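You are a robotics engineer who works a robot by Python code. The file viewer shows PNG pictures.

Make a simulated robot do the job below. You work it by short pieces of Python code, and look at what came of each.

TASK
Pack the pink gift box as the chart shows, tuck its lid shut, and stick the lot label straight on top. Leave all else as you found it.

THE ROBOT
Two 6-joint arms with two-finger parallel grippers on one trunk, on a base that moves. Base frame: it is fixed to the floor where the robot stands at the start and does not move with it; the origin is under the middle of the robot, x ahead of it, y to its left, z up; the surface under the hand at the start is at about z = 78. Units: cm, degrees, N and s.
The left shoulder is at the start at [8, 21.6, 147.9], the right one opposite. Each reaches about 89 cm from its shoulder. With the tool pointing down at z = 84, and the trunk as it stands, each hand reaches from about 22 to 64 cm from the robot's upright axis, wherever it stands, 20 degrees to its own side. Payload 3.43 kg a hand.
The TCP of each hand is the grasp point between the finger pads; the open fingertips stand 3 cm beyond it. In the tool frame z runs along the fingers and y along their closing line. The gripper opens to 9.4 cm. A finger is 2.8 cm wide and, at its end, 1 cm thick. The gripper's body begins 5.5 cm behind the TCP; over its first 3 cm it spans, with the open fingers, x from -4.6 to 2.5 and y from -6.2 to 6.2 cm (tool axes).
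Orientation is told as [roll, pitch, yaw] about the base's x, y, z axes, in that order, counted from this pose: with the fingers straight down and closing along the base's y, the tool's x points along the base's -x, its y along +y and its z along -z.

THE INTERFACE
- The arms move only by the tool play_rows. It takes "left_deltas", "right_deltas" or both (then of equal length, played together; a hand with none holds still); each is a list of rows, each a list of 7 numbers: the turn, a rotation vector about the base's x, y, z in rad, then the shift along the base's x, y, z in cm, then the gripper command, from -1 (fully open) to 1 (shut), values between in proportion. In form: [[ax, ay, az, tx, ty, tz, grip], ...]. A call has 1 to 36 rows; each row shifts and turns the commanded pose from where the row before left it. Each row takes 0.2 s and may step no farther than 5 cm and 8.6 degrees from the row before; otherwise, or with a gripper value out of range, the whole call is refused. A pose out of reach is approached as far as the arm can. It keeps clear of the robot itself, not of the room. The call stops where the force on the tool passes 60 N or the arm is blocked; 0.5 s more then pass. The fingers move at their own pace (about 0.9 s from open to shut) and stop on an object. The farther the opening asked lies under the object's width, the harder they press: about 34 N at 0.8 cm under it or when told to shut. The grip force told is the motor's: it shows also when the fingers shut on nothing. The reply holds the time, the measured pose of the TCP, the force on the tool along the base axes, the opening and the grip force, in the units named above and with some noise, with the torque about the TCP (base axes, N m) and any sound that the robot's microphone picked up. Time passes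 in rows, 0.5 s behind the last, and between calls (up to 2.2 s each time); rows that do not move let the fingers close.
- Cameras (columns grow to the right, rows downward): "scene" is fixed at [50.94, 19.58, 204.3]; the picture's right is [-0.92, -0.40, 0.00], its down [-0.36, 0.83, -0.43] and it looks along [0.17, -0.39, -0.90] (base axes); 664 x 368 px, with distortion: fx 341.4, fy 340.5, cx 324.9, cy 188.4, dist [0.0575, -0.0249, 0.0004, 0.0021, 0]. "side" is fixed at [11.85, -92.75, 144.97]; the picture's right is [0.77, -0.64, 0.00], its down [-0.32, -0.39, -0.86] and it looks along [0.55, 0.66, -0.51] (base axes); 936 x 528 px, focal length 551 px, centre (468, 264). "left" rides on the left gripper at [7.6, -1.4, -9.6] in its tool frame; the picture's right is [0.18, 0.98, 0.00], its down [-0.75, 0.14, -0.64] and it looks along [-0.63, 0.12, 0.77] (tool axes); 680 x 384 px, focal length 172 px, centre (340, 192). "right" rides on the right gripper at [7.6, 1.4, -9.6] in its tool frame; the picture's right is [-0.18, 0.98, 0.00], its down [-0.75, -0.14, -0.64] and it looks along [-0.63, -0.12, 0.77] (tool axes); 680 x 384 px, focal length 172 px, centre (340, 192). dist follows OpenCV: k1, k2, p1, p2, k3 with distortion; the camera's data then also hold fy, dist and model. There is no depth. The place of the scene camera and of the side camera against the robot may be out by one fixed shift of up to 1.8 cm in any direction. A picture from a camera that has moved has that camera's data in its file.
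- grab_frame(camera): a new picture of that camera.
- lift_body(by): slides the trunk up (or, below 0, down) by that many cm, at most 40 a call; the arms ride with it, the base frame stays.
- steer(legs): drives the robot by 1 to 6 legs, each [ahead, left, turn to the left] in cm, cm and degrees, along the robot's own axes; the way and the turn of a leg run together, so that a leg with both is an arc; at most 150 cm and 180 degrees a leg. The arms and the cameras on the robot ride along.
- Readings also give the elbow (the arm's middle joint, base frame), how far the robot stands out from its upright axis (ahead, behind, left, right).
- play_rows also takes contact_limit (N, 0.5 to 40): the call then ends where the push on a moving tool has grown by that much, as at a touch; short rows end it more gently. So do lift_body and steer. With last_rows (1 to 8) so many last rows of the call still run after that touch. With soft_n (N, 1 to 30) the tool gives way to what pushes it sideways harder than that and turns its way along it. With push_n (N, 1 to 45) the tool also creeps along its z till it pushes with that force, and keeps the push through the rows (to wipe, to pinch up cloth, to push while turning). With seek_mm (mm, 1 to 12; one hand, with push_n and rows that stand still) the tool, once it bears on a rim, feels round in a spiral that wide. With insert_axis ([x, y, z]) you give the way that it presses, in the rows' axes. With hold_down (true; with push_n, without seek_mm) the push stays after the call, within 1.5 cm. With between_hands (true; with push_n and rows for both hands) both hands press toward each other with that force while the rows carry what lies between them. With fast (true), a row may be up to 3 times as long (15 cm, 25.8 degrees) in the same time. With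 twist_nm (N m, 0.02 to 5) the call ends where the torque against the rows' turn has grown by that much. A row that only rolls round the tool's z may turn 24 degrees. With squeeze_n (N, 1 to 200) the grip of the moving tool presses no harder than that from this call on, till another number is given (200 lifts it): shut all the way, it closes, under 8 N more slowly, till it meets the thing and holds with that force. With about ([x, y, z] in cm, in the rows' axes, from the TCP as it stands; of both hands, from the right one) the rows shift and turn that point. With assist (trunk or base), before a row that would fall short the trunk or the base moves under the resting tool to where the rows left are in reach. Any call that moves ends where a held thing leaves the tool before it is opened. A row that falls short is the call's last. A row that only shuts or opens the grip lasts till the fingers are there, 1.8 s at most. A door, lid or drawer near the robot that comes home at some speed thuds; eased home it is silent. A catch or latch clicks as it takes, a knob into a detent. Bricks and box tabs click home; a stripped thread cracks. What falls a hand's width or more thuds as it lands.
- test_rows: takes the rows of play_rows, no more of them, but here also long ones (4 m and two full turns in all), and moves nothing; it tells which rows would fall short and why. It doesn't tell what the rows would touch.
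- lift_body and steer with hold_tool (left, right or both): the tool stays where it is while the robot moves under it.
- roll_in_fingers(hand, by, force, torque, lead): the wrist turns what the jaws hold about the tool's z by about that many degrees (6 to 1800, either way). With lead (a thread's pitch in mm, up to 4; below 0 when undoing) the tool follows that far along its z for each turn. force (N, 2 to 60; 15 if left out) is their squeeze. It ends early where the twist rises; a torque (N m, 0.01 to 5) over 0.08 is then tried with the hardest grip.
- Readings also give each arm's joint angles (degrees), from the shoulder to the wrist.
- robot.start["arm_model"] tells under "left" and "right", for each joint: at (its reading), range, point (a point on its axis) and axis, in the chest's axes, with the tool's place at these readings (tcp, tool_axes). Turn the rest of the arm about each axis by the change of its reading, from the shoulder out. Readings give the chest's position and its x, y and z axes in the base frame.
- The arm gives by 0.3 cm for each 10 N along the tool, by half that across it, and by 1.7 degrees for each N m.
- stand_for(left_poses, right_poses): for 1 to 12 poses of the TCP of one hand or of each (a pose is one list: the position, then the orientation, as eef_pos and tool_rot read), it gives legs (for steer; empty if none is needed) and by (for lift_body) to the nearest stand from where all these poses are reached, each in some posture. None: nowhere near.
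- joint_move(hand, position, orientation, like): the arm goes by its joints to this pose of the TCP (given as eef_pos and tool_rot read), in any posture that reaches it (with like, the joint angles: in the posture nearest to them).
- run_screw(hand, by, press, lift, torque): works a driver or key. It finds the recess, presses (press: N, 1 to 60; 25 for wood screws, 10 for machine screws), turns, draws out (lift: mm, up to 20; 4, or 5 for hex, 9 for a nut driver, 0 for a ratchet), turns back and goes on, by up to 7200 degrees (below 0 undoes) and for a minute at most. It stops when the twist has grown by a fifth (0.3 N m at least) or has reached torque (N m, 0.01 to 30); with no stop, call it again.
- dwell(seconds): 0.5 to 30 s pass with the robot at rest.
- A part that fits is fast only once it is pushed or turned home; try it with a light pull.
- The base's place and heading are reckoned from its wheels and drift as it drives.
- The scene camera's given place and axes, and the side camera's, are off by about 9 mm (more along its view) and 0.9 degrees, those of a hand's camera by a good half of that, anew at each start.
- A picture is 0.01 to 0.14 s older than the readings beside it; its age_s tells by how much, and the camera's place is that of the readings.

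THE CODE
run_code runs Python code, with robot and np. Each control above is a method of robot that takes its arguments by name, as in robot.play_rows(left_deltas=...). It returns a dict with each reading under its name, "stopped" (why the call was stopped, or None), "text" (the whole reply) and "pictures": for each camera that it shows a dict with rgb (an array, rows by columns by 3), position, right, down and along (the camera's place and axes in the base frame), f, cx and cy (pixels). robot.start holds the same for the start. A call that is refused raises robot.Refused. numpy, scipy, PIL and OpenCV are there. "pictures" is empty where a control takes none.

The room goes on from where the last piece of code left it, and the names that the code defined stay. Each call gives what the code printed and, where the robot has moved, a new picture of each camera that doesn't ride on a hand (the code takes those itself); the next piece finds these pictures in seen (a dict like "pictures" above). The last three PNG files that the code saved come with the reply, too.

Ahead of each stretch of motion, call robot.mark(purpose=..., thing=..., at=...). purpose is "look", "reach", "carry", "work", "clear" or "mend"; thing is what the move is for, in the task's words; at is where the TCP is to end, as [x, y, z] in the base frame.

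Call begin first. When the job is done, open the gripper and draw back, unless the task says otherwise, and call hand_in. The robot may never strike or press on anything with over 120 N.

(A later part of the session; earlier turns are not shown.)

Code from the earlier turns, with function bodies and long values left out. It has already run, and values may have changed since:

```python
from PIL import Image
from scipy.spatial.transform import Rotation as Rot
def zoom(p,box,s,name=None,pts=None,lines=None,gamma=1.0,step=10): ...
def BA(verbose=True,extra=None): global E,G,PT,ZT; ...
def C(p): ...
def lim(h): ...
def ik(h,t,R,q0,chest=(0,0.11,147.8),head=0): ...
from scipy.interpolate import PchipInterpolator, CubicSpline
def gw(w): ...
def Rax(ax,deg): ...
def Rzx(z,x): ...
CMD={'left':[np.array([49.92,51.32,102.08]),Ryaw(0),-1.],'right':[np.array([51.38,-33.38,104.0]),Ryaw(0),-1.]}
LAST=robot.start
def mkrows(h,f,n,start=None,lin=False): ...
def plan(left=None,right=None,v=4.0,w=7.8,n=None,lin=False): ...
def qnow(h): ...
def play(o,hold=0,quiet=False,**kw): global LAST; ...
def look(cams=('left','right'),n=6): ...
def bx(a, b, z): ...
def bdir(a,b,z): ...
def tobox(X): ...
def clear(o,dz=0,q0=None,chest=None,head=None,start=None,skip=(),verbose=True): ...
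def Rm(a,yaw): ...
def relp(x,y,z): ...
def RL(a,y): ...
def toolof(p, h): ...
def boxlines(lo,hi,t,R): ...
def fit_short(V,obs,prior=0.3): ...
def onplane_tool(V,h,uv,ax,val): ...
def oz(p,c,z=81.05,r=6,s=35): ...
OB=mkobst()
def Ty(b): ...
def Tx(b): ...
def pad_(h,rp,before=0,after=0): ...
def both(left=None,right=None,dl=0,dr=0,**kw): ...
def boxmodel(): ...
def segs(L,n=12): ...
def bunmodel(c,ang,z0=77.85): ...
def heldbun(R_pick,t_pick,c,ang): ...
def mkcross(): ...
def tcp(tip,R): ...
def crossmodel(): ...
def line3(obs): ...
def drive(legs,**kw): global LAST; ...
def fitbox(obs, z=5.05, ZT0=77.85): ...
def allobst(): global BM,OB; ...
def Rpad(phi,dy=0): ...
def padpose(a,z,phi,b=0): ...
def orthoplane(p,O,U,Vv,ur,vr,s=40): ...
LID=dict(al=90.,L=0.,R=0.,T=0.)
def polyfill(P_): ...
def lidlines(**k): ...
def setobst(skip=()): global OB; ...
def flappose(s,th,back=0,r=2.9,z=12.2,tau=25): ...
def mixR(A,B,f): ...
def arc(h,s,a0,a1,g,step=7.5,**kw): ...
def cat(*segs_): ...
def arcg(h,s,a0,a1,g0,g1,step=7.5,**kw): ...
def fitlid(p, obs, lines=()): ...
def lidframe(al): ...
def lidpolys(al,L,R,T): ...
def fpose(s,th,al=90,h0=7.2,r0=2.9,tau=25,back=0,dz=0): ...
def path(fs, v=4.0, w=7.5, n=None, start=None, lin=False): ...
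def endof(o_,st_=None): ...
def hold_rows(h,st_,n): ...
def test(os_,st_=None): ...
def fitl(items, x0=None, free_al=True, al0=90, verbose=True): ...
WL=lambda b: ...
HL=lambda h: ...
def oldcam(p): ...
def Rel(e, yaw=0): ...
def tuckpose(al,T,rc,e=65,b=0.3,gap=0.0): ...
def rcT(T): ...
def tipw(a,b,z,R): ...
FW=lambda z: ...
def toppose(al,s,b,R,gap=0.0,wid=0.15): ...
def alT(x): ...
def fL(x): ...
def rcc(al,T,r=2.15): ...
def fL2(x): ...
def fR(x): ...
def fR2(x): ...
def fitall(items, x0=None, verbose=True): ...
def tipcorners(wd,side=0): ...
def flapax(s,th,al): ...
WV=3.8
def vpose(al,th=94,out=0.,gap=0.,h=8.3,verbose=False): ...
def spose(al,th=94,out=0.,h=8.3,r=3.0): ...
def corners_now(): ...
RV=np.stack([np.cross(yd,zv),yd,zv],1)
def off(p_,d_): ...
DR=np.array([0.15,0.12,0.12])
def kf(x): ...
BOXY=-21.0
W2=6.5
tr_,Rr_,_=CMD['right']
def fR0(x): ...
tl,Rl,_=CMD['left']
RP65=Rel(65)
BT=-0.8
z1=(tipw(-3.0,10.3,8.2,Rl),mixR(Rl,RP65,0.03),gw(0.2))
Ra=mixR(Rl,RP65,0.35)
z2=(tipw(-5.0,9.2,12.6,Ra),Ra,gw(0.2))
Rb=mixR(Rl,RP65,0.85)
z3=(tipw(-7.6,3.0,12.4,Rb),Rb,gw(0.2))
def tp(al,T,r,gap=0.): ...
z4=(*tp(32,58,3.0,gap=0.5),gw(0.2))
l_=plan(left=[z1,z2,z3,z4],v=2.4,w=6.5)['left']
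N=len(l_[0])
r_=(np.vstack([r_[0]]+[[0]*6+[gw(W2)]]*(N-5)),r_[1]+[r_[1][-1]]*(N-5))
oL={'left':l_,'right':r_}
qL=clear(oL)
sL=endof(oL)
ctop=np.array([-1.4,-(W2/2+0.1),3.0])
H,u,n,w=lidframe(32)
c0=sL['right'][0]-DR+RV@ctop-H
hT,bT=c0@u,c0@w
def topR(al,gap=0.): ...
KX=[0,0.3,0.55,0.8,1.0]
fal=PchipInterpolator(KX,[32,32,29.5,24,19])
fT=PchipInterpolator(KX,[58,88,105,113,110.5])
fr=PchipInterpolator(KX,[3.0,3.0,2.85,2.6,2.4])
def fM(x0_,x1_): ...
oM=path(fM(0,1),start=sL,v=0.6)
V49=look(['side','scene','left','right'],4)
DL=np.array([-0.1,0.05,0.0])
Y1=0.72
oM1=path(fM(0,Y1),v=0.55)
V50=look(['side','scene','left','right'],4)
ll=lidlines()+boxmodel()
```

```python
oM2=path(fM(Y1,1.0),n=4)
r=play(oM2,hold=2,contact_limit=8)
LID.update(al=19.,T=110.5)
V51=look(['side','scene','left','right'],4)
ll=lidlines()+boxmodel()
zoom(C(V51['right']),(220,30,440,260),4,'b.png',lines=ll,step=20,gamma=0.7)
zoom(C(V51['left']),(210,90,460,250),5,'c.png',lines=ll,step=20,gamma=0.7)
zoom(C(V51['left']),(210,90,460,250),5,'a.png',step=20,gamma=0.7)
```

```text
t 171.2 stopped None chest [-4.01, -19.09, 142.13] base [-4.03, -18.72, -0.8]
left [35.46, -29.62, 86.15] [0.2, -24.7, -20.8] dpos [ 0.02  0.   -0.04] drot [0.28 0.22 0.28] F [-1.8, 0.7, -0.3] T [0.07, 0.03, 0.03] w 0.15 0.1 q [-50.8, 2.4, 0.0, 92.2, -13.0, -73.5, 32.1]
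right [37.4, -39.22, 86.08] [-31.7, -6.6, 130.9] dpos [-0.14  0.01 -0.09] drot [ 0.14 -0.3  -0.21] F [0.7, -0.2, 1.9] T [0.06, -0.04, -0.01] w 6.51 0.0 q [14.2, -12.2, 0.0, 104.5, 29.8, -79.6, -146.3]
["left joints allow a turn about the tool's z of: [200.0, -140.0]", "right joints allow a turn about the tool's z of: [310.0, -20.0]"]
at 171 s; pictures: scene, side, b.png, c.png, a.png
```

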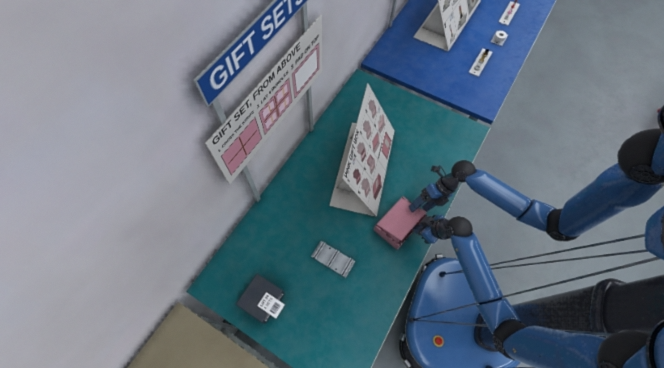

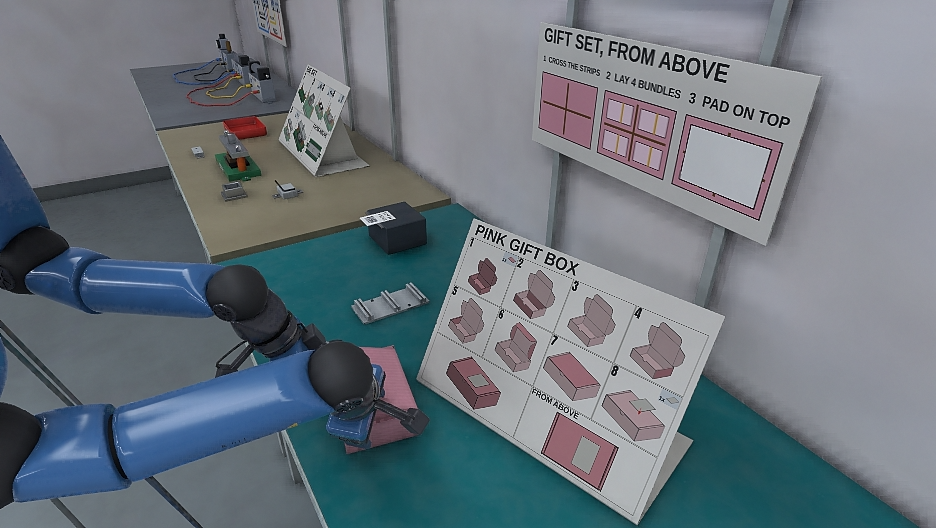

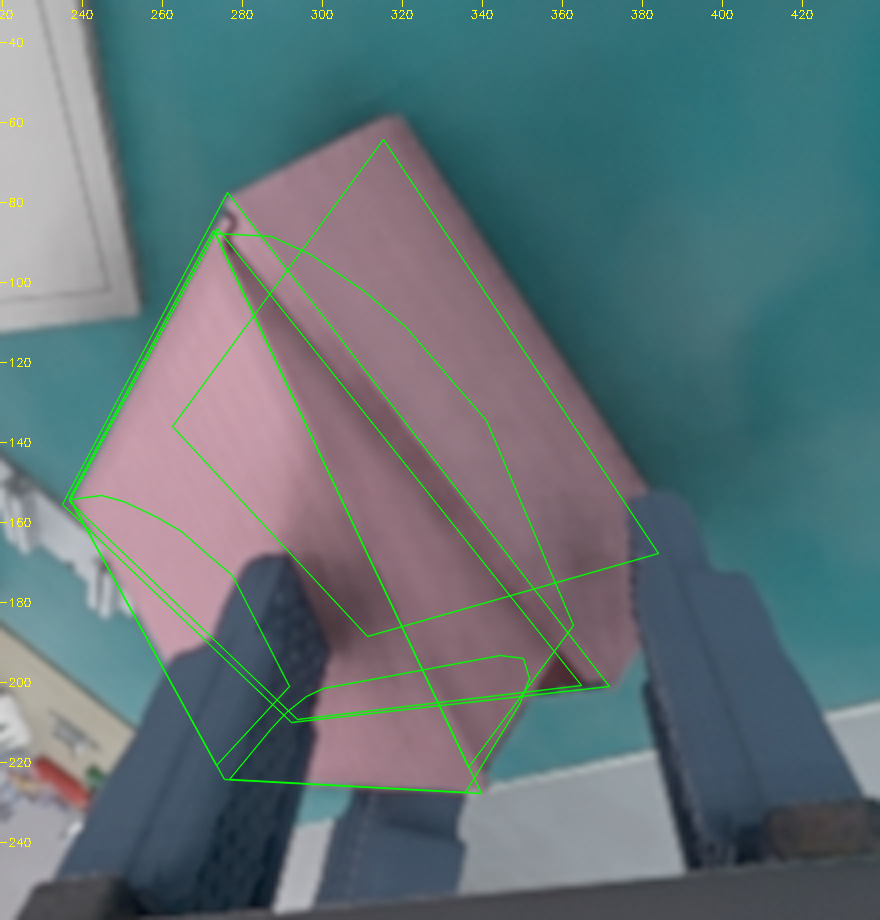

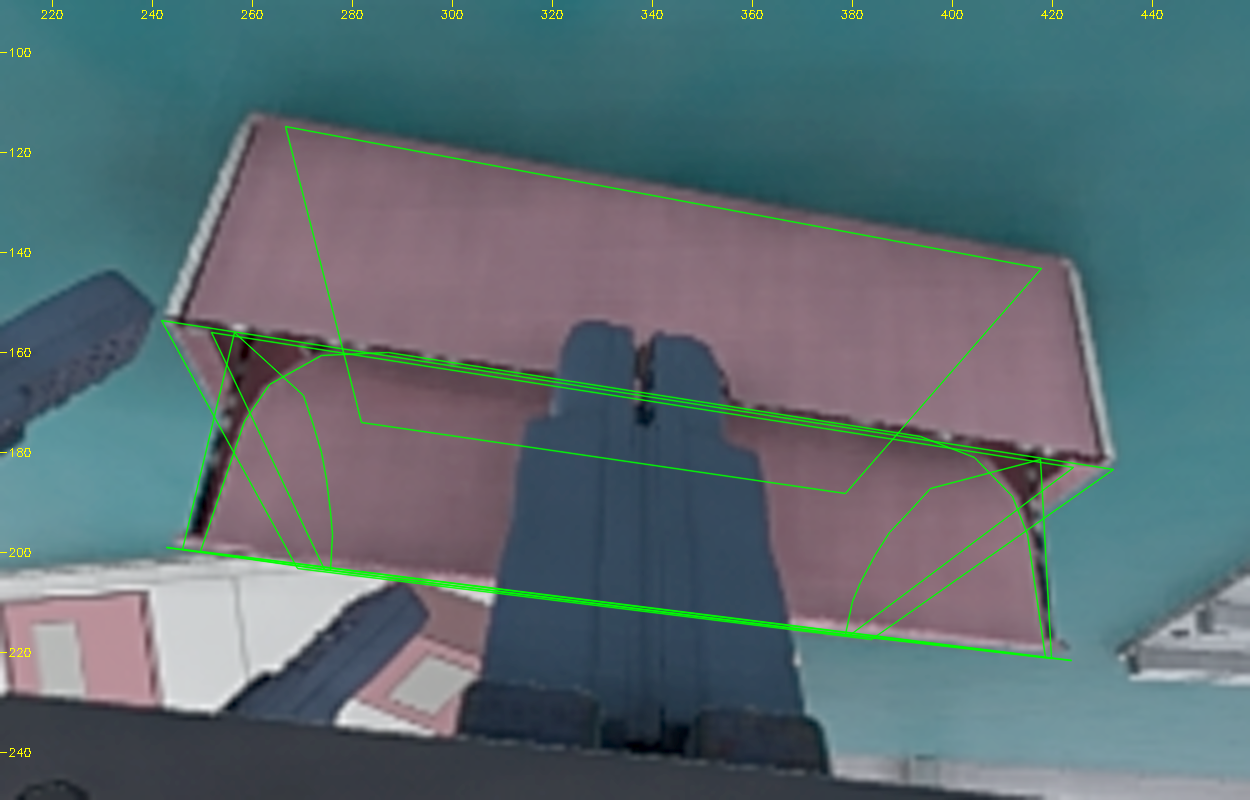

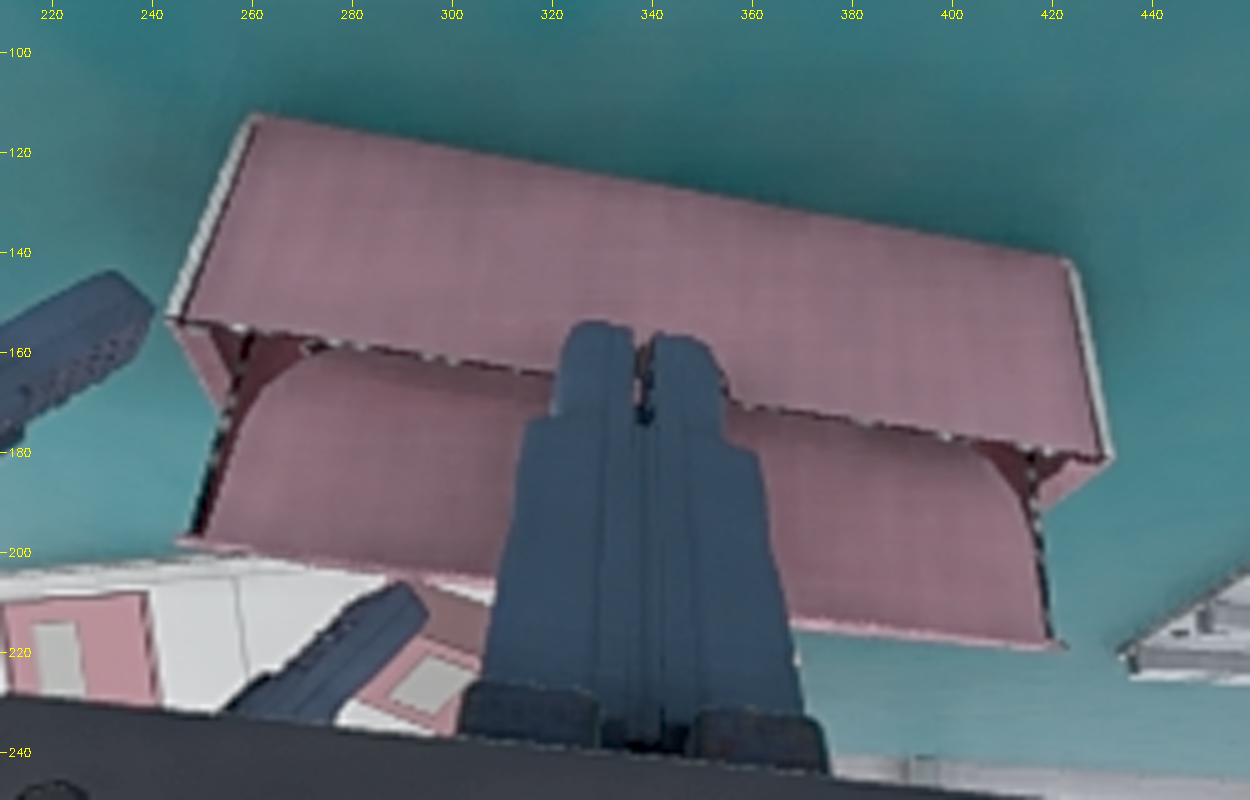

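```python
tl,Rl,gl=CMD['left']
NN=11
def fl_(x):
    s_=np.clip(x/0.45,0,1); s_=s_*s_*(3-2*s_); return tl+bdir(-2.6,0.6,0)*s_+np.array([0,0,0.6])*s_**2,Rl,gl
def fr_(x):
    s_=np.clip((x-0.2)/0.8,0,1); s_=s_*s_*(3-2*s_); return (*topR(19-19*s_),gw(W2))
oN=path({'left':fl_,'right':fr_},n=NN,lin=True)
robot.mark(purpose="work",thing="lid, pressed shut",at=[float(x) for x in topR(0)[0]])
r=play(oN,hold=2,contact_limit=9)
LID.update(al=0.,T=91.)
V52=look(['side','scene','left','right'],4)
ll=lidlines()+boxmodel()
zoom(C(V52['right']),(190,30,440,260),4,'b.png',step=20,gamma=0.7)
zoom(C(V52['left']),(220,110,450,250),5,'c.png',lines=ll,step=20,gamma=0.7)
zoom(C(V52['left']),(220,110,450,250),5,'a.png',step=20,gamma=0.7)
```

```text
t 174.2 stopped None chest [-3.98, -19.1, 142.13] base [-4.04, -18.72, -0.8]
left [33.26, -28.27, 86.81] [0.2, -24.7, -20.9] dpos [ 0.03 -0.14  0.02] drot [0.28 0.22 0.18] F [0.1, -0.3, -0.2] T [0.0, 0.0, 0.0] w 0.15 0.1 q [-52.1, -1.5, 0.0, 97.6, -13.4, -75.2, 33.1]
right [37.0, -39.1, 83.88] [-31.7, -6.3, 131.1] dpos [-0.13 -0.03 -0.16] drot [-0.09 -0.5  -0.01] F [1.1, 0.6, 3.0] T [0.06, -0.1, 0.0] w 6.51 1.0 q [14.1, -12.6, 0.0, 101.0, 30.2, -76.1, -148.3]
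["left joints allow a turn about the tool's z of: [200.0, -140.0]", "right joints allow a turn about the tool's z of: [320.0, -20.0]"]
at 174 s; pictures: scene, side, b.png, c.png, a.png
```

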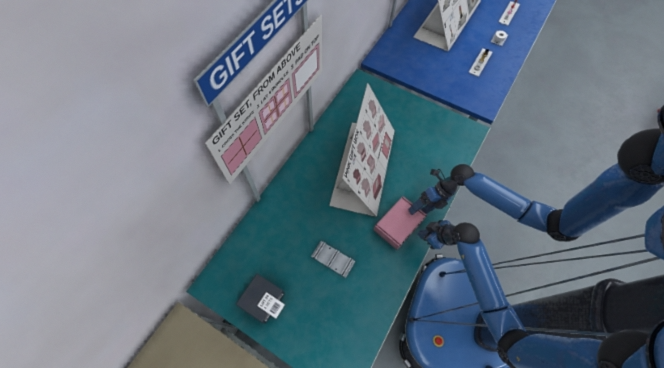

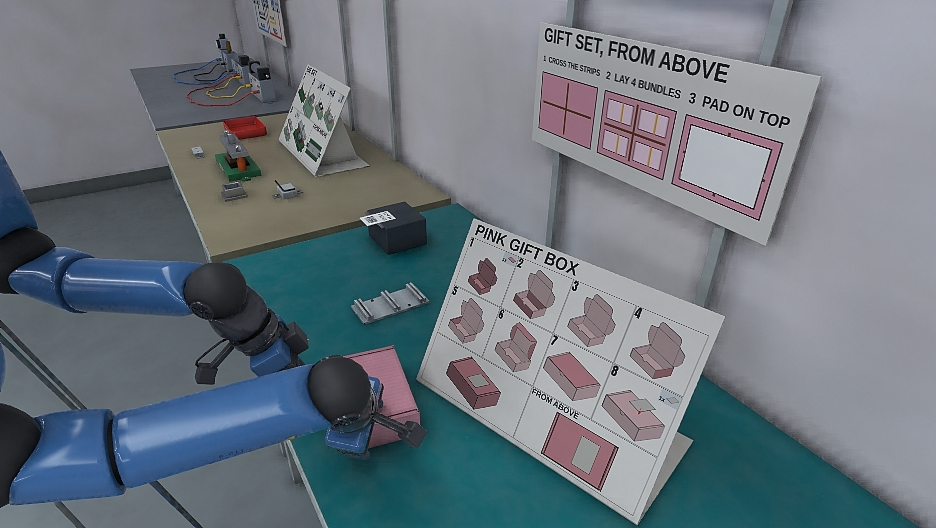

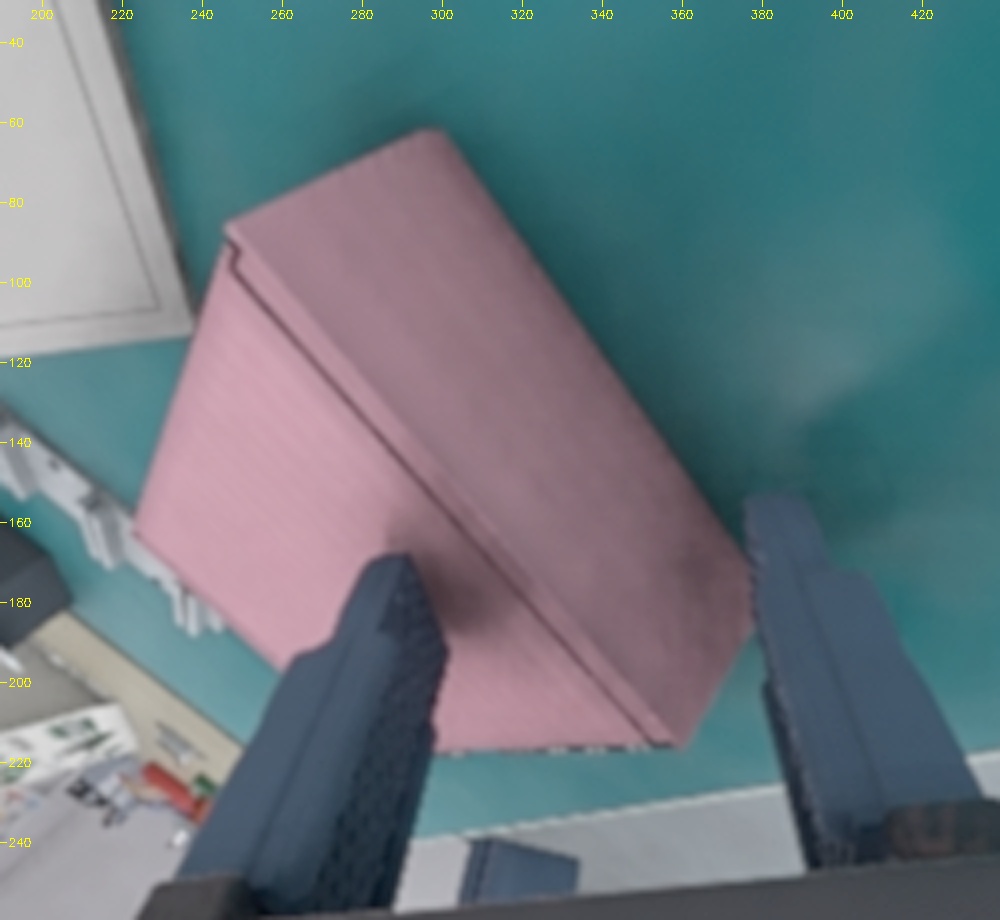

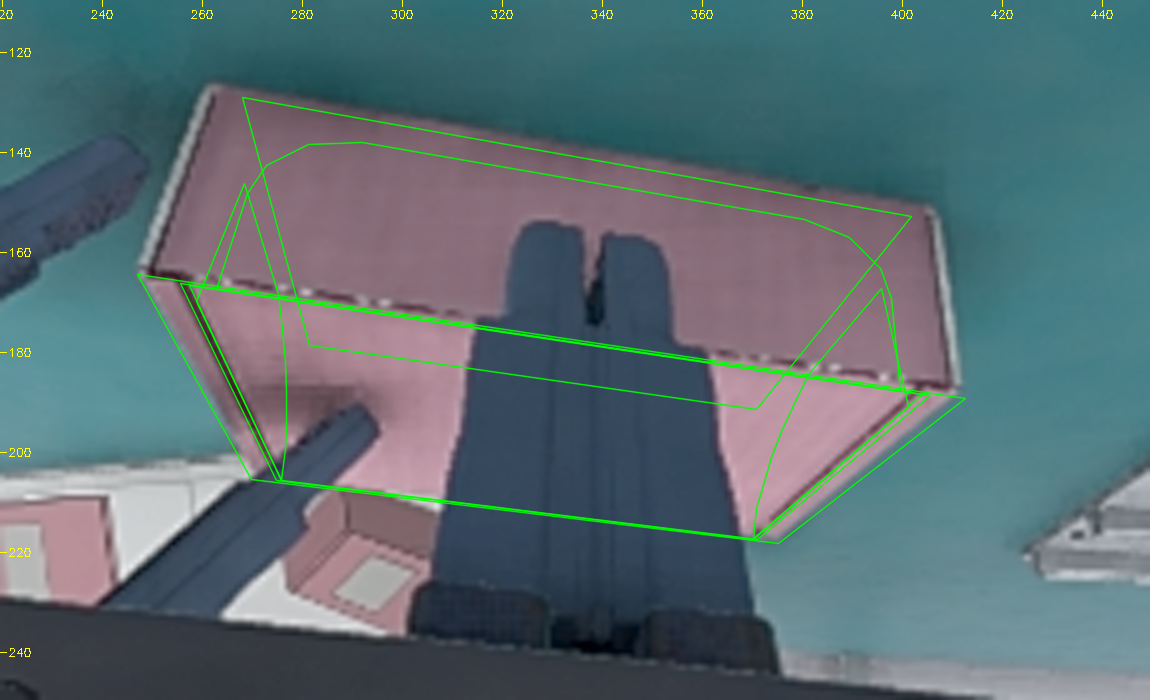

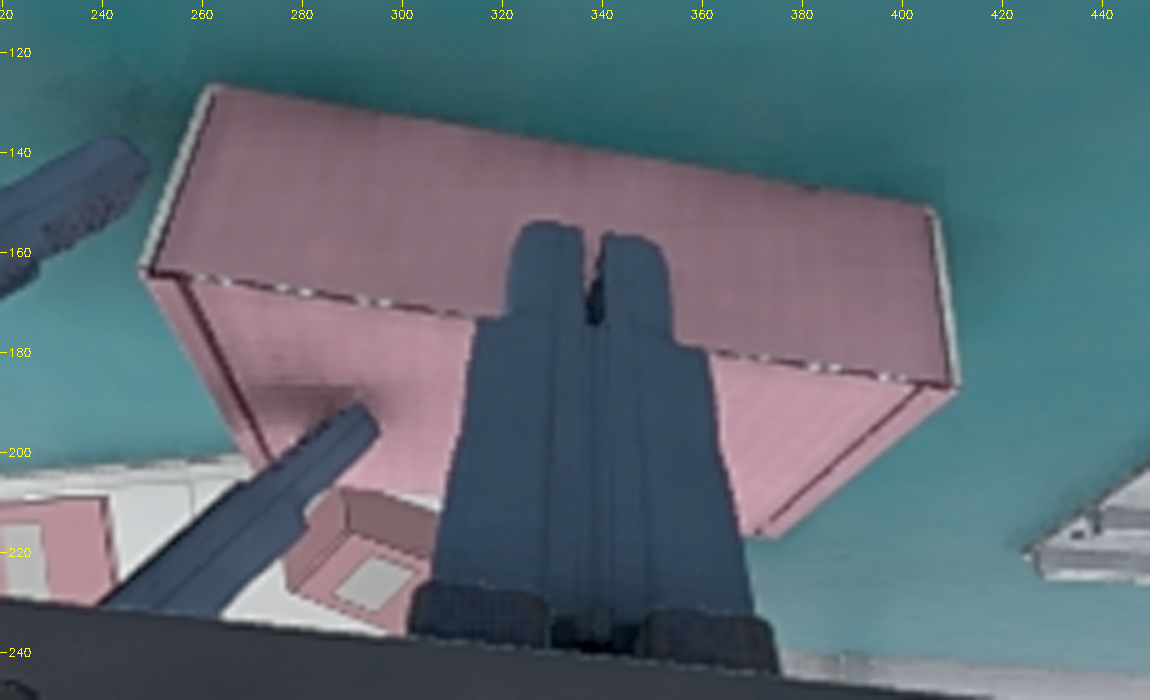

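```python
pS,pC=oldcam(V52['side']),oldcam(V52['scene'])
OFF=np.array([0.12,-0.33,0])
LB={k:PT['lab'+k]+OFF for k in('FL','FR','RL','RR')}; print(LB)
labl=[(LB['FL'],LB['FR']),(LB['FR'],LB['RR']),(LB['RR'],LB['RL']),(LB['RL'],LB['FL'])]
a_=zoom(pS,(350,192,440,262),10,step=10); b_=zoom(pC,(225,265,300,335),10,step=10)
Image.fromarray(np.hstack([a_,b_])).save('a.png')
a_=zoom(pS,(350,192,440,262),10,step=10,lines=labl); b_=zoom(pC,(225,265,300,335),10,step=10,lines=labl)
Image.fromarray(np.hstack([a_,b_])).save('b.png')
```

```text
{'FL': array([70.29, 18.08, 85.17]), 'FR': array([69.51, 13.  , 85.18]), 'RL': array([77.78, 17.  , 85.22]), 'RR': array([77.07, 11.91, 85.22])}
at 174 s; pictures: a.png, b.png
```

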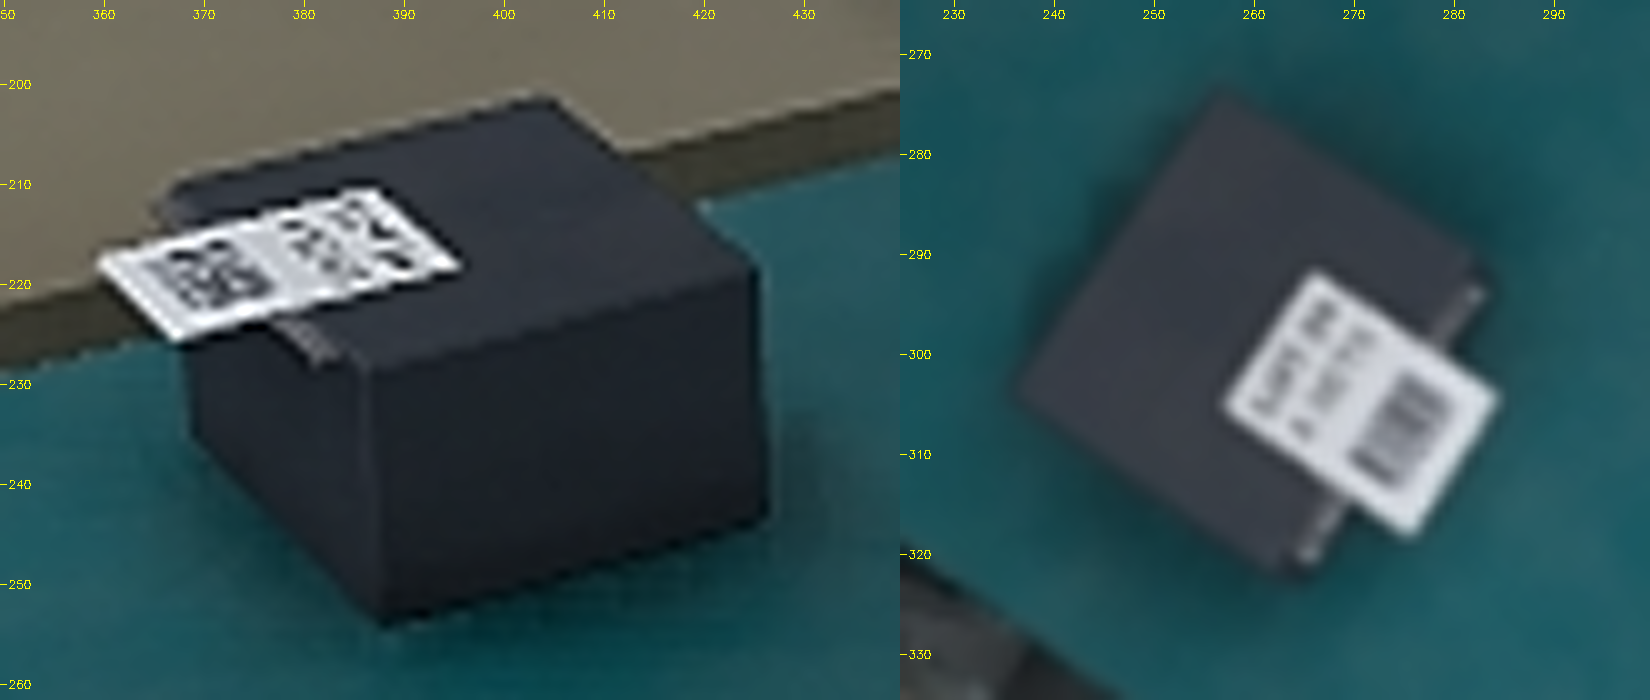

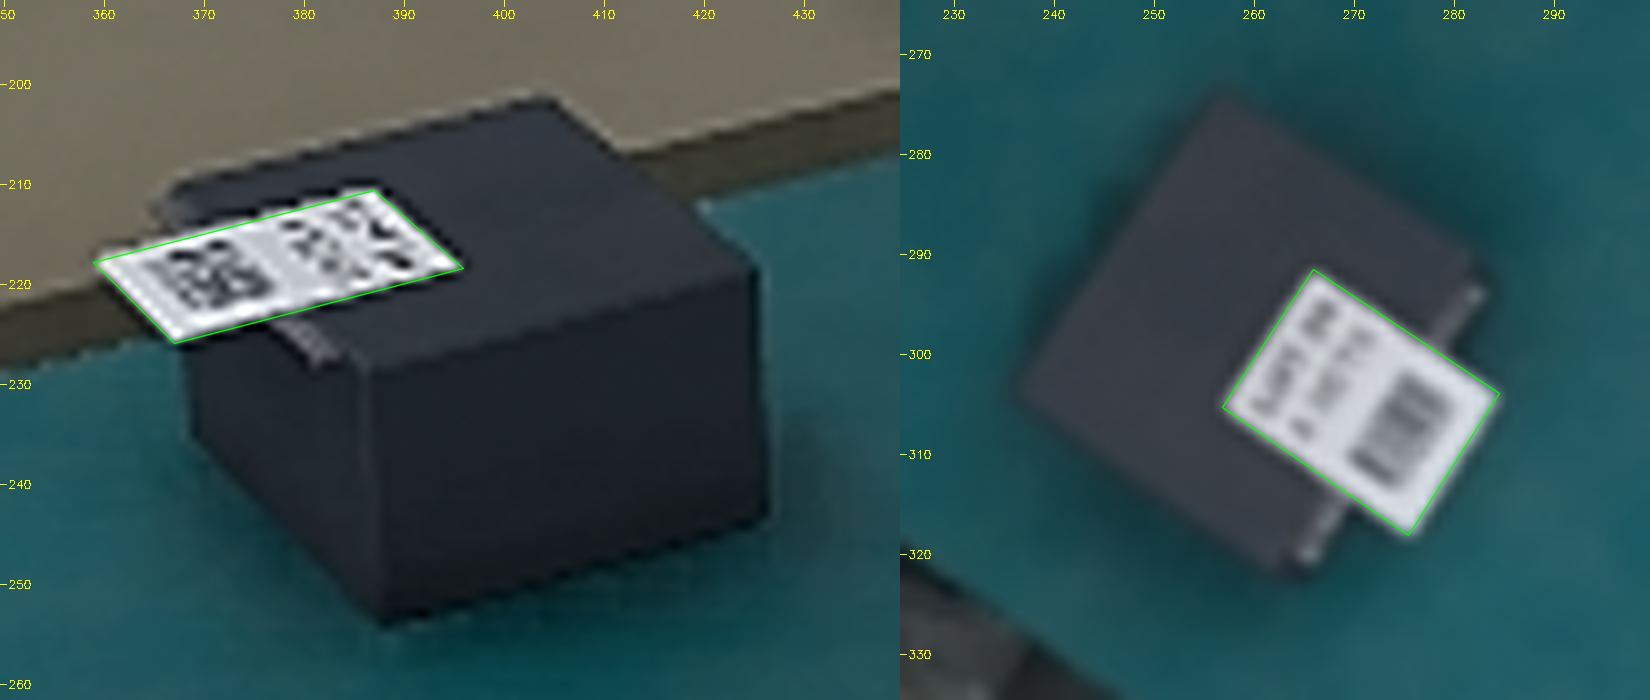

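```python
LYAW=-8.1; LF=(LB['FL']+LB['FR'])/2; ld=np.array([np.cos(np.radians(LYAW)),np.sin(np.radians(LYAW)),0]); lw=np.array([-ld[1],ld[0],0]); UP=np.array([0,0,1.])
OV=1.6
def Rlab(yaw,beta,side):
    d=np.array([np.cos(np.radians(yaw)),np.sin(np.radians(yaw)),0]); w_=np.array([-d[1],d[0],0])
    return Rzx(d*np.cos(np.radians(beta))-UP*np.sin(np.radians(beta)),side*w_)
def pickpose(side,back=0): R=Rlab(LYAW,0,side); return LF+ld*(OV-3-back),R
def laypose(side,beta=18,up=0.):
    R=Rlab(BOXY,beta,side); far=bx(3.8,-2.03,5.1+up); return far-R[:,2]*(7.6-OV+3),R
ch0=np.array(LAST['chest position']); hd=LAST['robot x, y, heading'][2]
print(lim('left'))
for dz in(-6,-9,-12,-15):
    for side in(1,-1):
        out=[]
        for nm,(t_,R_),q0 in(('pick',pickpose(side),[0,30,30,0,-30,0]),('lay',laypose(side),[-55,-10,95,-70,-45,90-90*side])):
            best=None
            for q5 in(-80,0,80):
                for q7 in(-90,0,90,160):
                    qq=np.array(q0,float); qq[3]=q5; qq[5]=q7; q_,e_=ik('left',t_,R_,qq,ch0+[0,0,dz],hd)
                    if e_<0.1 and (best is None or not any(np.abs(q_-b_).max()<5 for b_ in best)): best=(best or [])+[q_]
            out.append((nm,[b_.round(0).tolist() for b_ in best or []]))
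        print(dz,side,out)
print(qnow('left'),qnow('right'))
```

```text
[[-107.  107.]
 [ -66.  124.]
 [   2.  147.]
 [-164.  164.]
 [-115.  115.]
 [-172.  172.]]
-6 1 [('pick', []), ('lay', [[-60.0, -6.0, 89.0, -71.0, -40.0, -10.0], [-60.0, -6.0, 89.0, 109.0, 40.0, 170.0]])]
-6 -1 [('pick', []), ('lay', [[-60.0, -6.0, 89.0, -71.0, -40.0, 170.0], [-60.0, -6.0, 89.0, 109.0, 40.0, -10.0]])]
-9 1 [('pick', [[21.0, 28.0, 35.0, -50.0, 38.0, -47.0], [21.0, 28.0, 35.0, 130.0, -38.0, 133.0]]), ('lay', [[-60.0, -7.0, 95.0, -65.0, -42.0, -18.0], [-60.0, -7.0, 95.0, 115.0, 42.0, 162.0]])]
-9 -1 [('pick', [[21.0, 28.0, 35.0, -50.0, 38.0, 133.0], [21.0, 28.0, 35.0, 130.0, -38.0, -47.0]]), ('lay', [[-60.0, -7.0, 95.0, -65.0, -42.0, 162.0], [-60.0, -7.0, 95.0, 115.0, 42.0, -18.0]])]
-12 1 [('pick', [[21.0, 23.0, 49.0, -61.0, 33.0, -34.0], [21.0, 23.0, 49.0, 119.0, -33.0, 146.0]]), ('lay', [[-60.0, -7.0, 101.0, -60.0, -45.0, -25.0], [-60.0, -7.0, 101.0, 120.0, 45.0, 155.0]])]
-12 -1 [('pick', [[21.0, 23.0, 49.0, -61.0, 33.0, 146.0], [21.0, 23.0, 49.0, 119.0, -33.0, -34.0]]), ('lay', [[-60.0, -7.0, 101.0, -60.0, -45.0, 155.0], [-60.0, -7.0, 101.0, 120.0, 45.0, -25.0]])]
-15 1 [('pick', [[21.0, 21.0, 59.0, -72.0, 30.0, -21.0], [21.0, 21.0, 59.0, 108.0, -30.0, 159.0]]), ('lay', [[-60.0, -7.0, 106.0, -55.0, -48.0, -31.0], [-60.0, -7.0, 106.0, 125.0, 48.0, 149.0]])]
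-15 -1 [('pick', [[21.0, 21.0, 59.0, 109.0, -30.0, -21.0], [21.0, 21.0, 59.0, -72.0, 30.0, 159.0]]), ('lay', [[-60.0, -7.0, 106.0, -55.0, -48.0, 149.0], [-60.0, -7.0, 106.0, 125.0, 48.0, -31.0]])]
[-52.1  -1.5  97.6 -13.4 -75.2  33.1] [  14.1  -12.6  101.    30.2  -76.1 -148.3]
at 174 s; pictures: none, as the robot has not moved
```

```python
LID.update(al=0.,L=87.,R=87.,T=91.); setobst(); OB['disp']=OB['disp']+OFF
DZ=-11
RD=Rel(85,90)
def rwait(h_=7.0): return bx(2.4,-2.03,5.1+h_)-3*RD[:,2],RD
def mkplans(side,verbose=True):
    tl,Rl,gl=CMD['left']; tp_,Rp_=pickpose(side,4.5); tp_=tp_-UP*DZ
    Ra=mixR(Rl,Rp_,0.15); a1=(np.array([33.5,-21.5,92.0]),Ra,gw(0.4))
    Rb=mixR(Rl,Rp_,0.55); a2=(np.array([44,-1.0,96.0]),Rb,gw(1.5))
    a3=(tp_,Rp_,gw(2.4))
    tr_,Rr_,_=CMD['right']
    b1=(tr_+UP*2.0,Rr_,gw(W2)); b2=(tr_+UP*6.0+bdir(1.0,1.2,0),mixR(Rr_,RD,0.3),gw(4)); b3=(*rwait(),gw(0.2))
    l_=plan(left=[a1,a2,a3],v=4.2,w=7)['left']; N=len(l_[0]); r_=plan(right=[b1,b2,b3],n=14)['right']
    r_=(np.vstack([r_[0]]+[[0]*6+[gw(0.2)]]*(N-14)),r_[1]+[r_[1][-1]]*(N-14))
    return {'left':l_,'right':r_}
for side in(1,-1):
    print('--- side',side)
    oP=mkplans(side); qP=clear(oP); sP=endof(oP); sP['left'][0]=sP['left'][0]+UP*DZ
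    keep={h:list(CMD[h]) for h in CMD}
    for h in CMD: CMD[h]=list(sP[h])
    oQ=plan(left=[(*pickpose(side),gw(2.4))],n=5); qQ=clear(oQ,dz=DZ,q0=qP); CMD['left']=list(oQ['left'][1][-1])
    tp_,Rp_=pickpose(side); tl_,Rl_=laypose(side,18,2.5)
    oR=plan(left=[(tp_-ld*3+UP*2,Rp_,1),(np.array([56,9,91.]),Rlab(-8,22,side),1),(np.array([41,-12,92.5]),Rlab(-14,32,side),1),(tl_+bdir(-1,4,1.5),Rlab(-20,22,side),1),(tl_,Rl_,1)],v=4.2,w=6)
    qR=clear(oR,dz=DZ,q0=qQ)
    for h in CMD: CMD[h]=keep[h]
```

```text
--- side 1
20 rows {'left/-ikerr': (-3.7, 19), 'left/-dq': (-33.8, 14), 'left/jointmargin': (0.0, 16), 'left/fing/walls': (3.2, 0), 'left/fing/lidT': (4.9, 0), 'right/-dq': (-10.9, 4), 'right/fing/walls': (0.5, 2), 'right/fing/lidpanel': (1.6, 2), 'right/fing/lidR': (1.4, 2), 'right/fing/lidT': (2.0, 2), 'right/fing/table': (1.9, 0)} {'left': [23.0, 12.0, 73.0, 81.0, -28.0, -172.0], 'right': [-7.0, 8.0, 100.0, 5.0, -106.0, -61.0]}
5 rows {'left/-ikerr': (-4.2, 4), 'left/-dq': (-2.1, 3), 'left/jointmargin': (0.0, 0), 'left/fing/disp': (1.8, 4), 'left/fing/table': (4.5, 0), 'left/body/table': (2.6, 4), 'left/arm/table': (3.7, 4), 'right/-ikerr': (-3.2, 4), 'right/-dq': (-15.1, 0), 'right/jointmargin': (0.0, 0)} {'left': [20.0, 18.0, 65.0, 81.0, -25.0, -172.0]}
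31 rows {'left/-ikerr': (-4.0, 0), 'left/-dq': (-20.3, 7), 'left/jointmargin': (0.0, 0), 'left/fing/walls': (3.7, 30), 'left/fing/disp': (2.2, 0), 'left/fing/lidpanel': (3.4, 30), 'left/fing/lidT': (4.6, 30), 'left/fing/table': (4.9, 0), 'left/body/table': (2.8, 0), 'left/arm/table': (3.9, 0), 'right/-ikerr': (-3.2, 30), 'right/-dq': (-0.0, 30), 'right/jointmargin': (0.0, 0), 'Lfing/Rfing': (3.1, 30)} {'left': [-60.0, -7.0, 104.0, -58.0, -46.0, -28.0]}
--- side -1
23 rows {'left/-dq': (-11.4, 9), 'left/fing/walls': (3.1, 0), 'left/fing/lidT': (4.8, 0), 'right/-dq': (-10.9, 4), 'right/fing/walls': (0.5, 2), 'right/fing/lidpanel': (1.6, 2), 'right/fing/lidR': (1.4, 2), 'right/fing/lidT': (2.0, 2), 'right/fing/table': (1.9, 0)} {'left': [24.0, 16.0, 59.0, 114.0, -35.0, -28.0], 'right': [-7.0, 8.0, 100.0, 5.0, -106.0, -61.0]}
5 rows {'left/-dq': (-3.7, 3), 'left/fing/disp': (1.8, 4), 'left/fing/table': (4.5, 0), 'left/body/table': (2.6, 4), 'left/arm/table': (3.1, 4), 'right/-ikerr': (-3.2, 4), 'right/-dq': (-15.1, 0), 'right/jointmargin': (0.0, 0)} {'left': [21.0, 24.0, 45.0, 123.0, -34.0, -38.0]}
31 rows {'left/-dq': (-21.7, 7), 'left/fing/walls': (3.7, 30), 'left/fing/disp': (2.2, 0), 'left/fing/lidpanel': (3.4, 30), 'left/fing/lidT': (4.6, 30), 'left/fing/table': (4.9, 0), 'left/body/table': (2.8, 0), 'left/arm/table': (3.3, 0), 'right/-ikerr': (-3.2, 30), 'right/-dq': (-0.0, 30), 'right/jointmargin': (0.0, 0), 'Lfing/Rfing': (3.1, 30), 'Lbody/Rarm': (1.4, 27)} {'left': [-60.0, -7.0, 104.0, -58.0, -46.0, 152.0]}
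at 174 s; pictures: none, as the robot has not moved
```

```python
side=-1
def Rpress(lean,roll=8): return Rax(bdir(0,1,0),-lean)@Rel(90-roll,90)
RD=Rpress(20)
oP=mkplans(side); qP=clear(oP); sP=endof(oP); sP['left'][0]=sP['left'][0]+UP*DZ
test([oP])
keep={h:list(CMD[h]) for h in CMD}
for h in CMD: CMD[h]=list(sP[h])
oQ=plan(left=[(*pickpose(side),gw(2.4))],n=5); qQ=clear(oQ,dz=DZ,q0=qP); CMD['left']=list(oQ['left'][1][-1]); print(qQ)
tp_,Rp_=pickpose(side); tl_,Rl_=laypose(side,18,2.0)
oR=plan(left=[(tp_-ld*3+UP*2,Rp_,1),(np.array([57,9,90.]),Rlab(-6,22,side),1),(np.array([42,-12,90.5]),Rlab(-14,30,side),1),(tl_+bdir(-1,4,1.0),Rlab(-20,22,side),1),(tl_,Rl_,1)],v=4.2,w=6)
qR=clear(oR,dz=DZ,q0=qQ)
for h in CMD: CMD[h]=keep[h]
# emulate the low trunk: same poses 11 cm higher
def longrow(a_,b_,g): return [*Rot.from_matrix(b_[1]@a_[1].T).as_rotvec(),*(b_[0]-a_[0]),g]
tl_,Rl_=laypose(side,18,0); w_=[(CMD['left'][0],CMD['left'][1]),(tl_+UP*14,Rlab(BOXY,35,side)),(tl_+UP*11,Rl_),(tl_+UP*11-Rl_[:,2]*4,Rl_)]
wr=[(CMD['right'][0],CMD['right'][1])]+[(rwait()[0]+UP*11,RD)]*3
print(robot.test_rows(left_deltas=[[float(x) for x in longrow(w_[i],w_[i+1],1)] for i in range(3)],right_deltas=[[float(x) for x in longrow(wr[i],wr[i+1],1)] for i in range(3)])['text'])
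```

```text
23 rows {'left/-dq': (-11.4, 9), 'left/fing/walls': (3.1, 0), 'left/fing/lidT': (4.8, 0), 'right/-dq': (-9.7, 4), 'right/fing/walls': (0.5, 2), 'right/fing/lidpanel': (1.5, 0), 'right/fing/lidR': (1.4, 2), 'right/fing/lidT': (2.0, 2), 'right/fing/table': (1.8, 0)} {'left': [24.0, 16.0, 59.0, 114.0, -35.0, -28.0], 'right': [-12.0, -4.0, 111.0, -4.0, -86.0, -60.0]}
merge 1 every row is in reach
5 rows {'left/-dq': (-3.7, 3), 'left/fing/disp': (1.8, 4), 'left/fing/table': (4.5, 0), 'left/body/table': (2.6, 4), 'left/arm/table': (3.1, 4), 'right/-dq': (-20.5, 0)} {'left': [21.0, 24.0, 45.0, 123.0, -34.0, -38.0]}
{'left': array([ 21.14,  24.43,  45.2 , 122.72, -34.47, -37.93]), 'right': array([ -11.78,    2.62,  125.5 ,   -3.67, -106.9 ,  -61.16])}
32 rows {'left/-dq': (-22.8, 7), 'left/fing/walls': (3.2, 31), 'left/fing/disp': (2.2, 0), 'left/fing/lidpanel': (2.9, 31), 'left/fing/lidL': (4.3, 24), 'left/fing/lidT': (4.2, 31), 'left/fing/table': (4.9, 0), 'left/body/table': (2.8, 0), 'left/arm/table': (3.3, 0), 'right/-dq': (-0.0, 0), 'Lfing/Rfing': (3.3, 31), 'Lbody/Rbody': (4.2, 29), 'Lbody/Rarm': (3.6, 27)} {'left': [-60.0, -7.0, 103.0, -58.0, -46.0, 153.0]}
left hand would fall short: row 3 (row 3: the arm would meet the robot's body; short by 3.9 cm and 1.0 degrees; no clear posture reaches the last pose from here; it does with the base -10.0 cm ahead and 0.0 to the left; it does with the tool turned by [-7.0, -9.0, -10.0] degrees about the base axes; with assist the robot looks for a place from which the rows are in reach)
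at 174 s; pictures: scene, side
```

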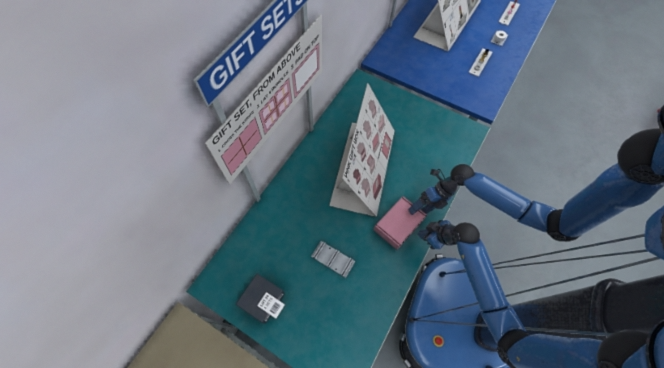

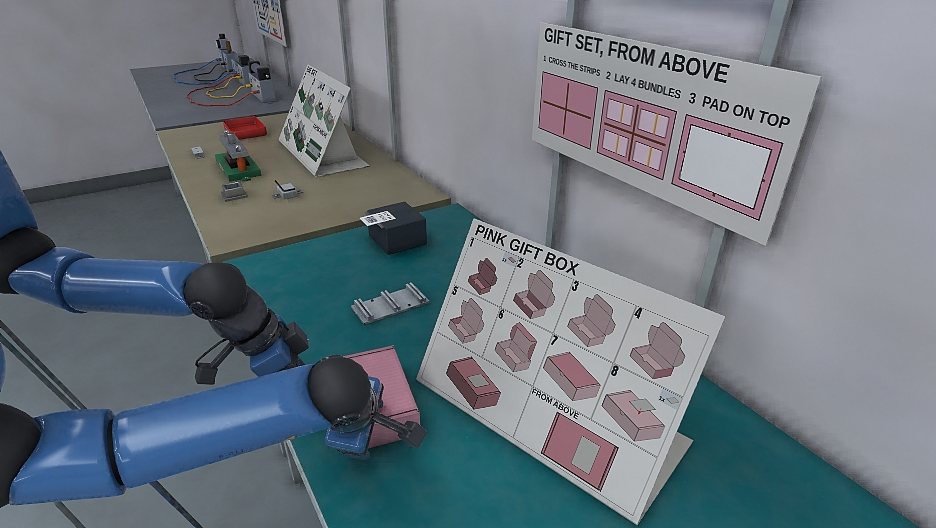

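```python
def emu(shift,beta=18,back=4):
    tl_,Rl_=laypose(side,beta,0); S=np.array(shift,float)
    w_=[(CMD['left'][0],CMD['left'][1]),(tl_+S+UP*4+[3,3,0],Rlab(BOXY,35,side)),(tl_+S,Rl_),(tl_+S-bdir(back,0,0),Rl_),(tl_+S-bdir(back+1,-3,-3),Rl_)]
    wr=[(CMD['right'][0],CMD['right'][1])]+[(rwait()[0]+S,RD)]*4
    tx=robot.test_rows(left_deltas=[[float(x) for x in longrow(w_[i],w_[i+1],1)] for i in range(4)],right_deltas=[[float(x) for x in longrow(wr[i],wr[i+1],1)] for i in range(4)])['text']
    print(shift,tx[:230])
for S in([0,0,0],[0,0,-4],[0,0,5],[4,0,11],[6,0,11],[8,0,11],[0,8,11],[4,8,11]): emu(S)
```

```text
[0, 0, 0] left hand would fall short: row 2, 3, 4 (row 2: joint 6 at its end (1 is at the shoulder); short by 1.4 cm and 4.0 degrees; another posture of the arm reaches the last pose; with assist the robot looks for a place from which the r
[0, 0, -4] left hand would fall short: row 2, 3, 4 (row 2: joint 6 at its end (1 is at the shoulder); short by 2.7 cm and 8.0 degrees; another posture of the arm reaches the last pose; with assist the robot looks for a place from which the r
[0, 0, 5] left hand would fall short: row 3 (row 3: the arm would meet the robot's body; short by 4.0 cm and 0.0 degrees; another posture of the arm reaches the last pose; with assist the robot looks for a place from which the rows are in r
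[4, 0, 11] every row is in reach
[6, 0, 11] every row is in reach
[8, 0, 11] every row is in reach
[0, 8, 11] every row is in reach
[4, 8, 11] every row is in reach
at 174 s; pictures: scene, side
```

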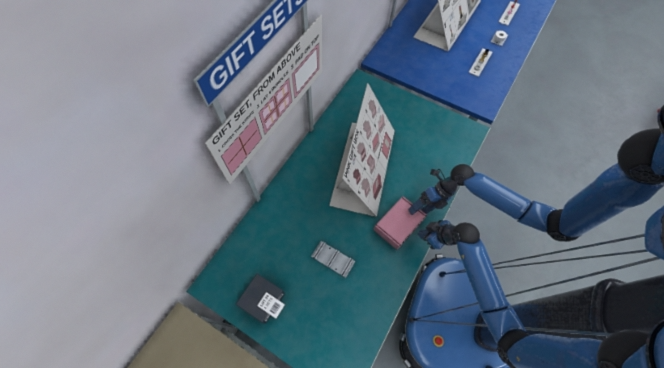

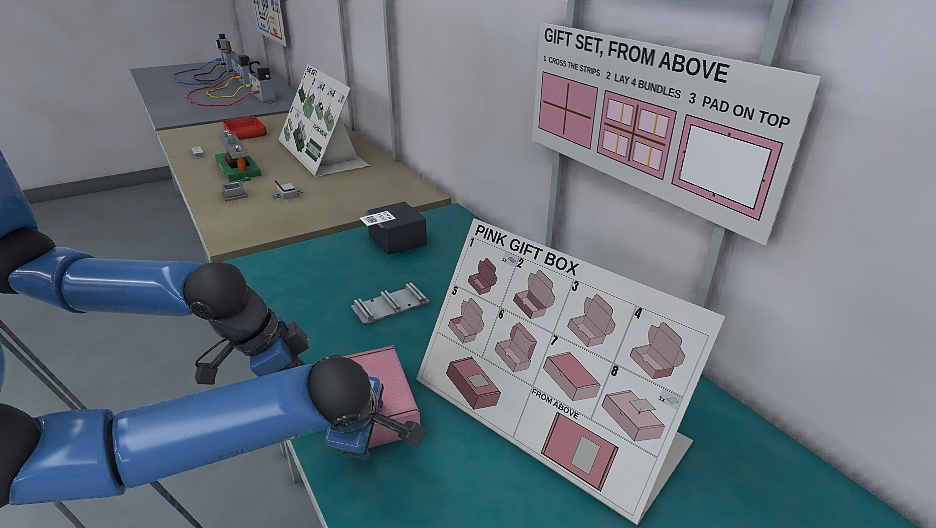

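```python
tr_,Rr_,_=CMD['right']
b1=(tr_+UP*3.6+bdir(0,-0.1,0),Rr_,gw(W2)); b2=(tr_+UP*7.0+bdir(1.0,1.0,0),mixR(Rr_,RD,0.35),gw(4.5)); b3=(*rwait(),gw(0.2))
r_=plan(right=[b1,b2,b3],n=15)['right']; N=len(oP['left'][0])
oP['right']=(np.vstack([r_[0]]+[[0]*6+[gw(0.2)]]*(N-15)),r_[1]+[r_[1][-1]]*(N-15))
clear(oP); print(np.degrees(np.linalg.norm(oP['right'][0][:,:3],axis=1)).max())
robot.mark(purpose="reach",thing="lot label",at=[float(x) for x in pickpose(side,4.5)[0]])
r=play(oP)
V53=look(['side','scene','left','right'],4)
zoom(C(V53['right']),(200,20,480,250),4,'b.png',step=20,gamma=0.8,lines=boxmodel())
zoom(C(V53['left']),(300,40,680,340),3,'c.png',lines=labl,step=20,gamma=0.8)
zoom(oldcam(V53['side']),(310,320,440,465),7,'a.png')
```

```text
23 rows {'left/-dq': (-11.4, 9), 'left/fing/walls': (3.1, 0), 'left/fing/lidT': (4.8, 0), 'right/-dq': (-9.5, 5), 'right/fing/walls': (0.7, 0), 'right/fing/lidpanel': (1.6, 0), 'right/fing/lidR': (1.8, 2), 'right/fing/lidT': (2.2, 0), 'right/fing/table': (1.9, 0)} {'left': [24.0, 16.0, 59.0, 114.0, -35.0, -28.0], 'right': [-12.0, -4.0, 111.0, -4.0, -86.0, -60.0]}
6.916111944020104
t 179.2 stopped None chest [-3.91, -18.98, 141.98] base [-4.03, -18.72, -0.8]
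left [64.21, 16.32, 96.1] [-90.0, 0.0, 81.8] dpos [ 0.15 -0.05 -0.08] drot [ 0.   0.  -0.1] F [0.0, 0.8, 0.4] T [-0.01, 0.02, 0.0] w 2.37 0.0 q [23.8, 15.6, 0.0, 59.1, 113.6, -34.4, -27.8]
right [43.2, -34.49, 92.68] [-20.3, -7.4, 71.9] dpos [-0.01 -0.11 -0.06] drot [-0.15 -0.08  0.13] F [-0.6, -0.2, -0.3] T [-0.01, 0.0, 0.02] w 0.3 0.1 q [-11.6, -4.3, 0.0, 111.9, -3.6, -86.4, -60.2]
["left joints allow a turn about the tool's z of: [140.0, -200.0]", "right joints allow a turn about the tool's z of: [230.0, -110.0]"]
at 179 s; pictures: scene, side, b.png, c.png, a.png
```

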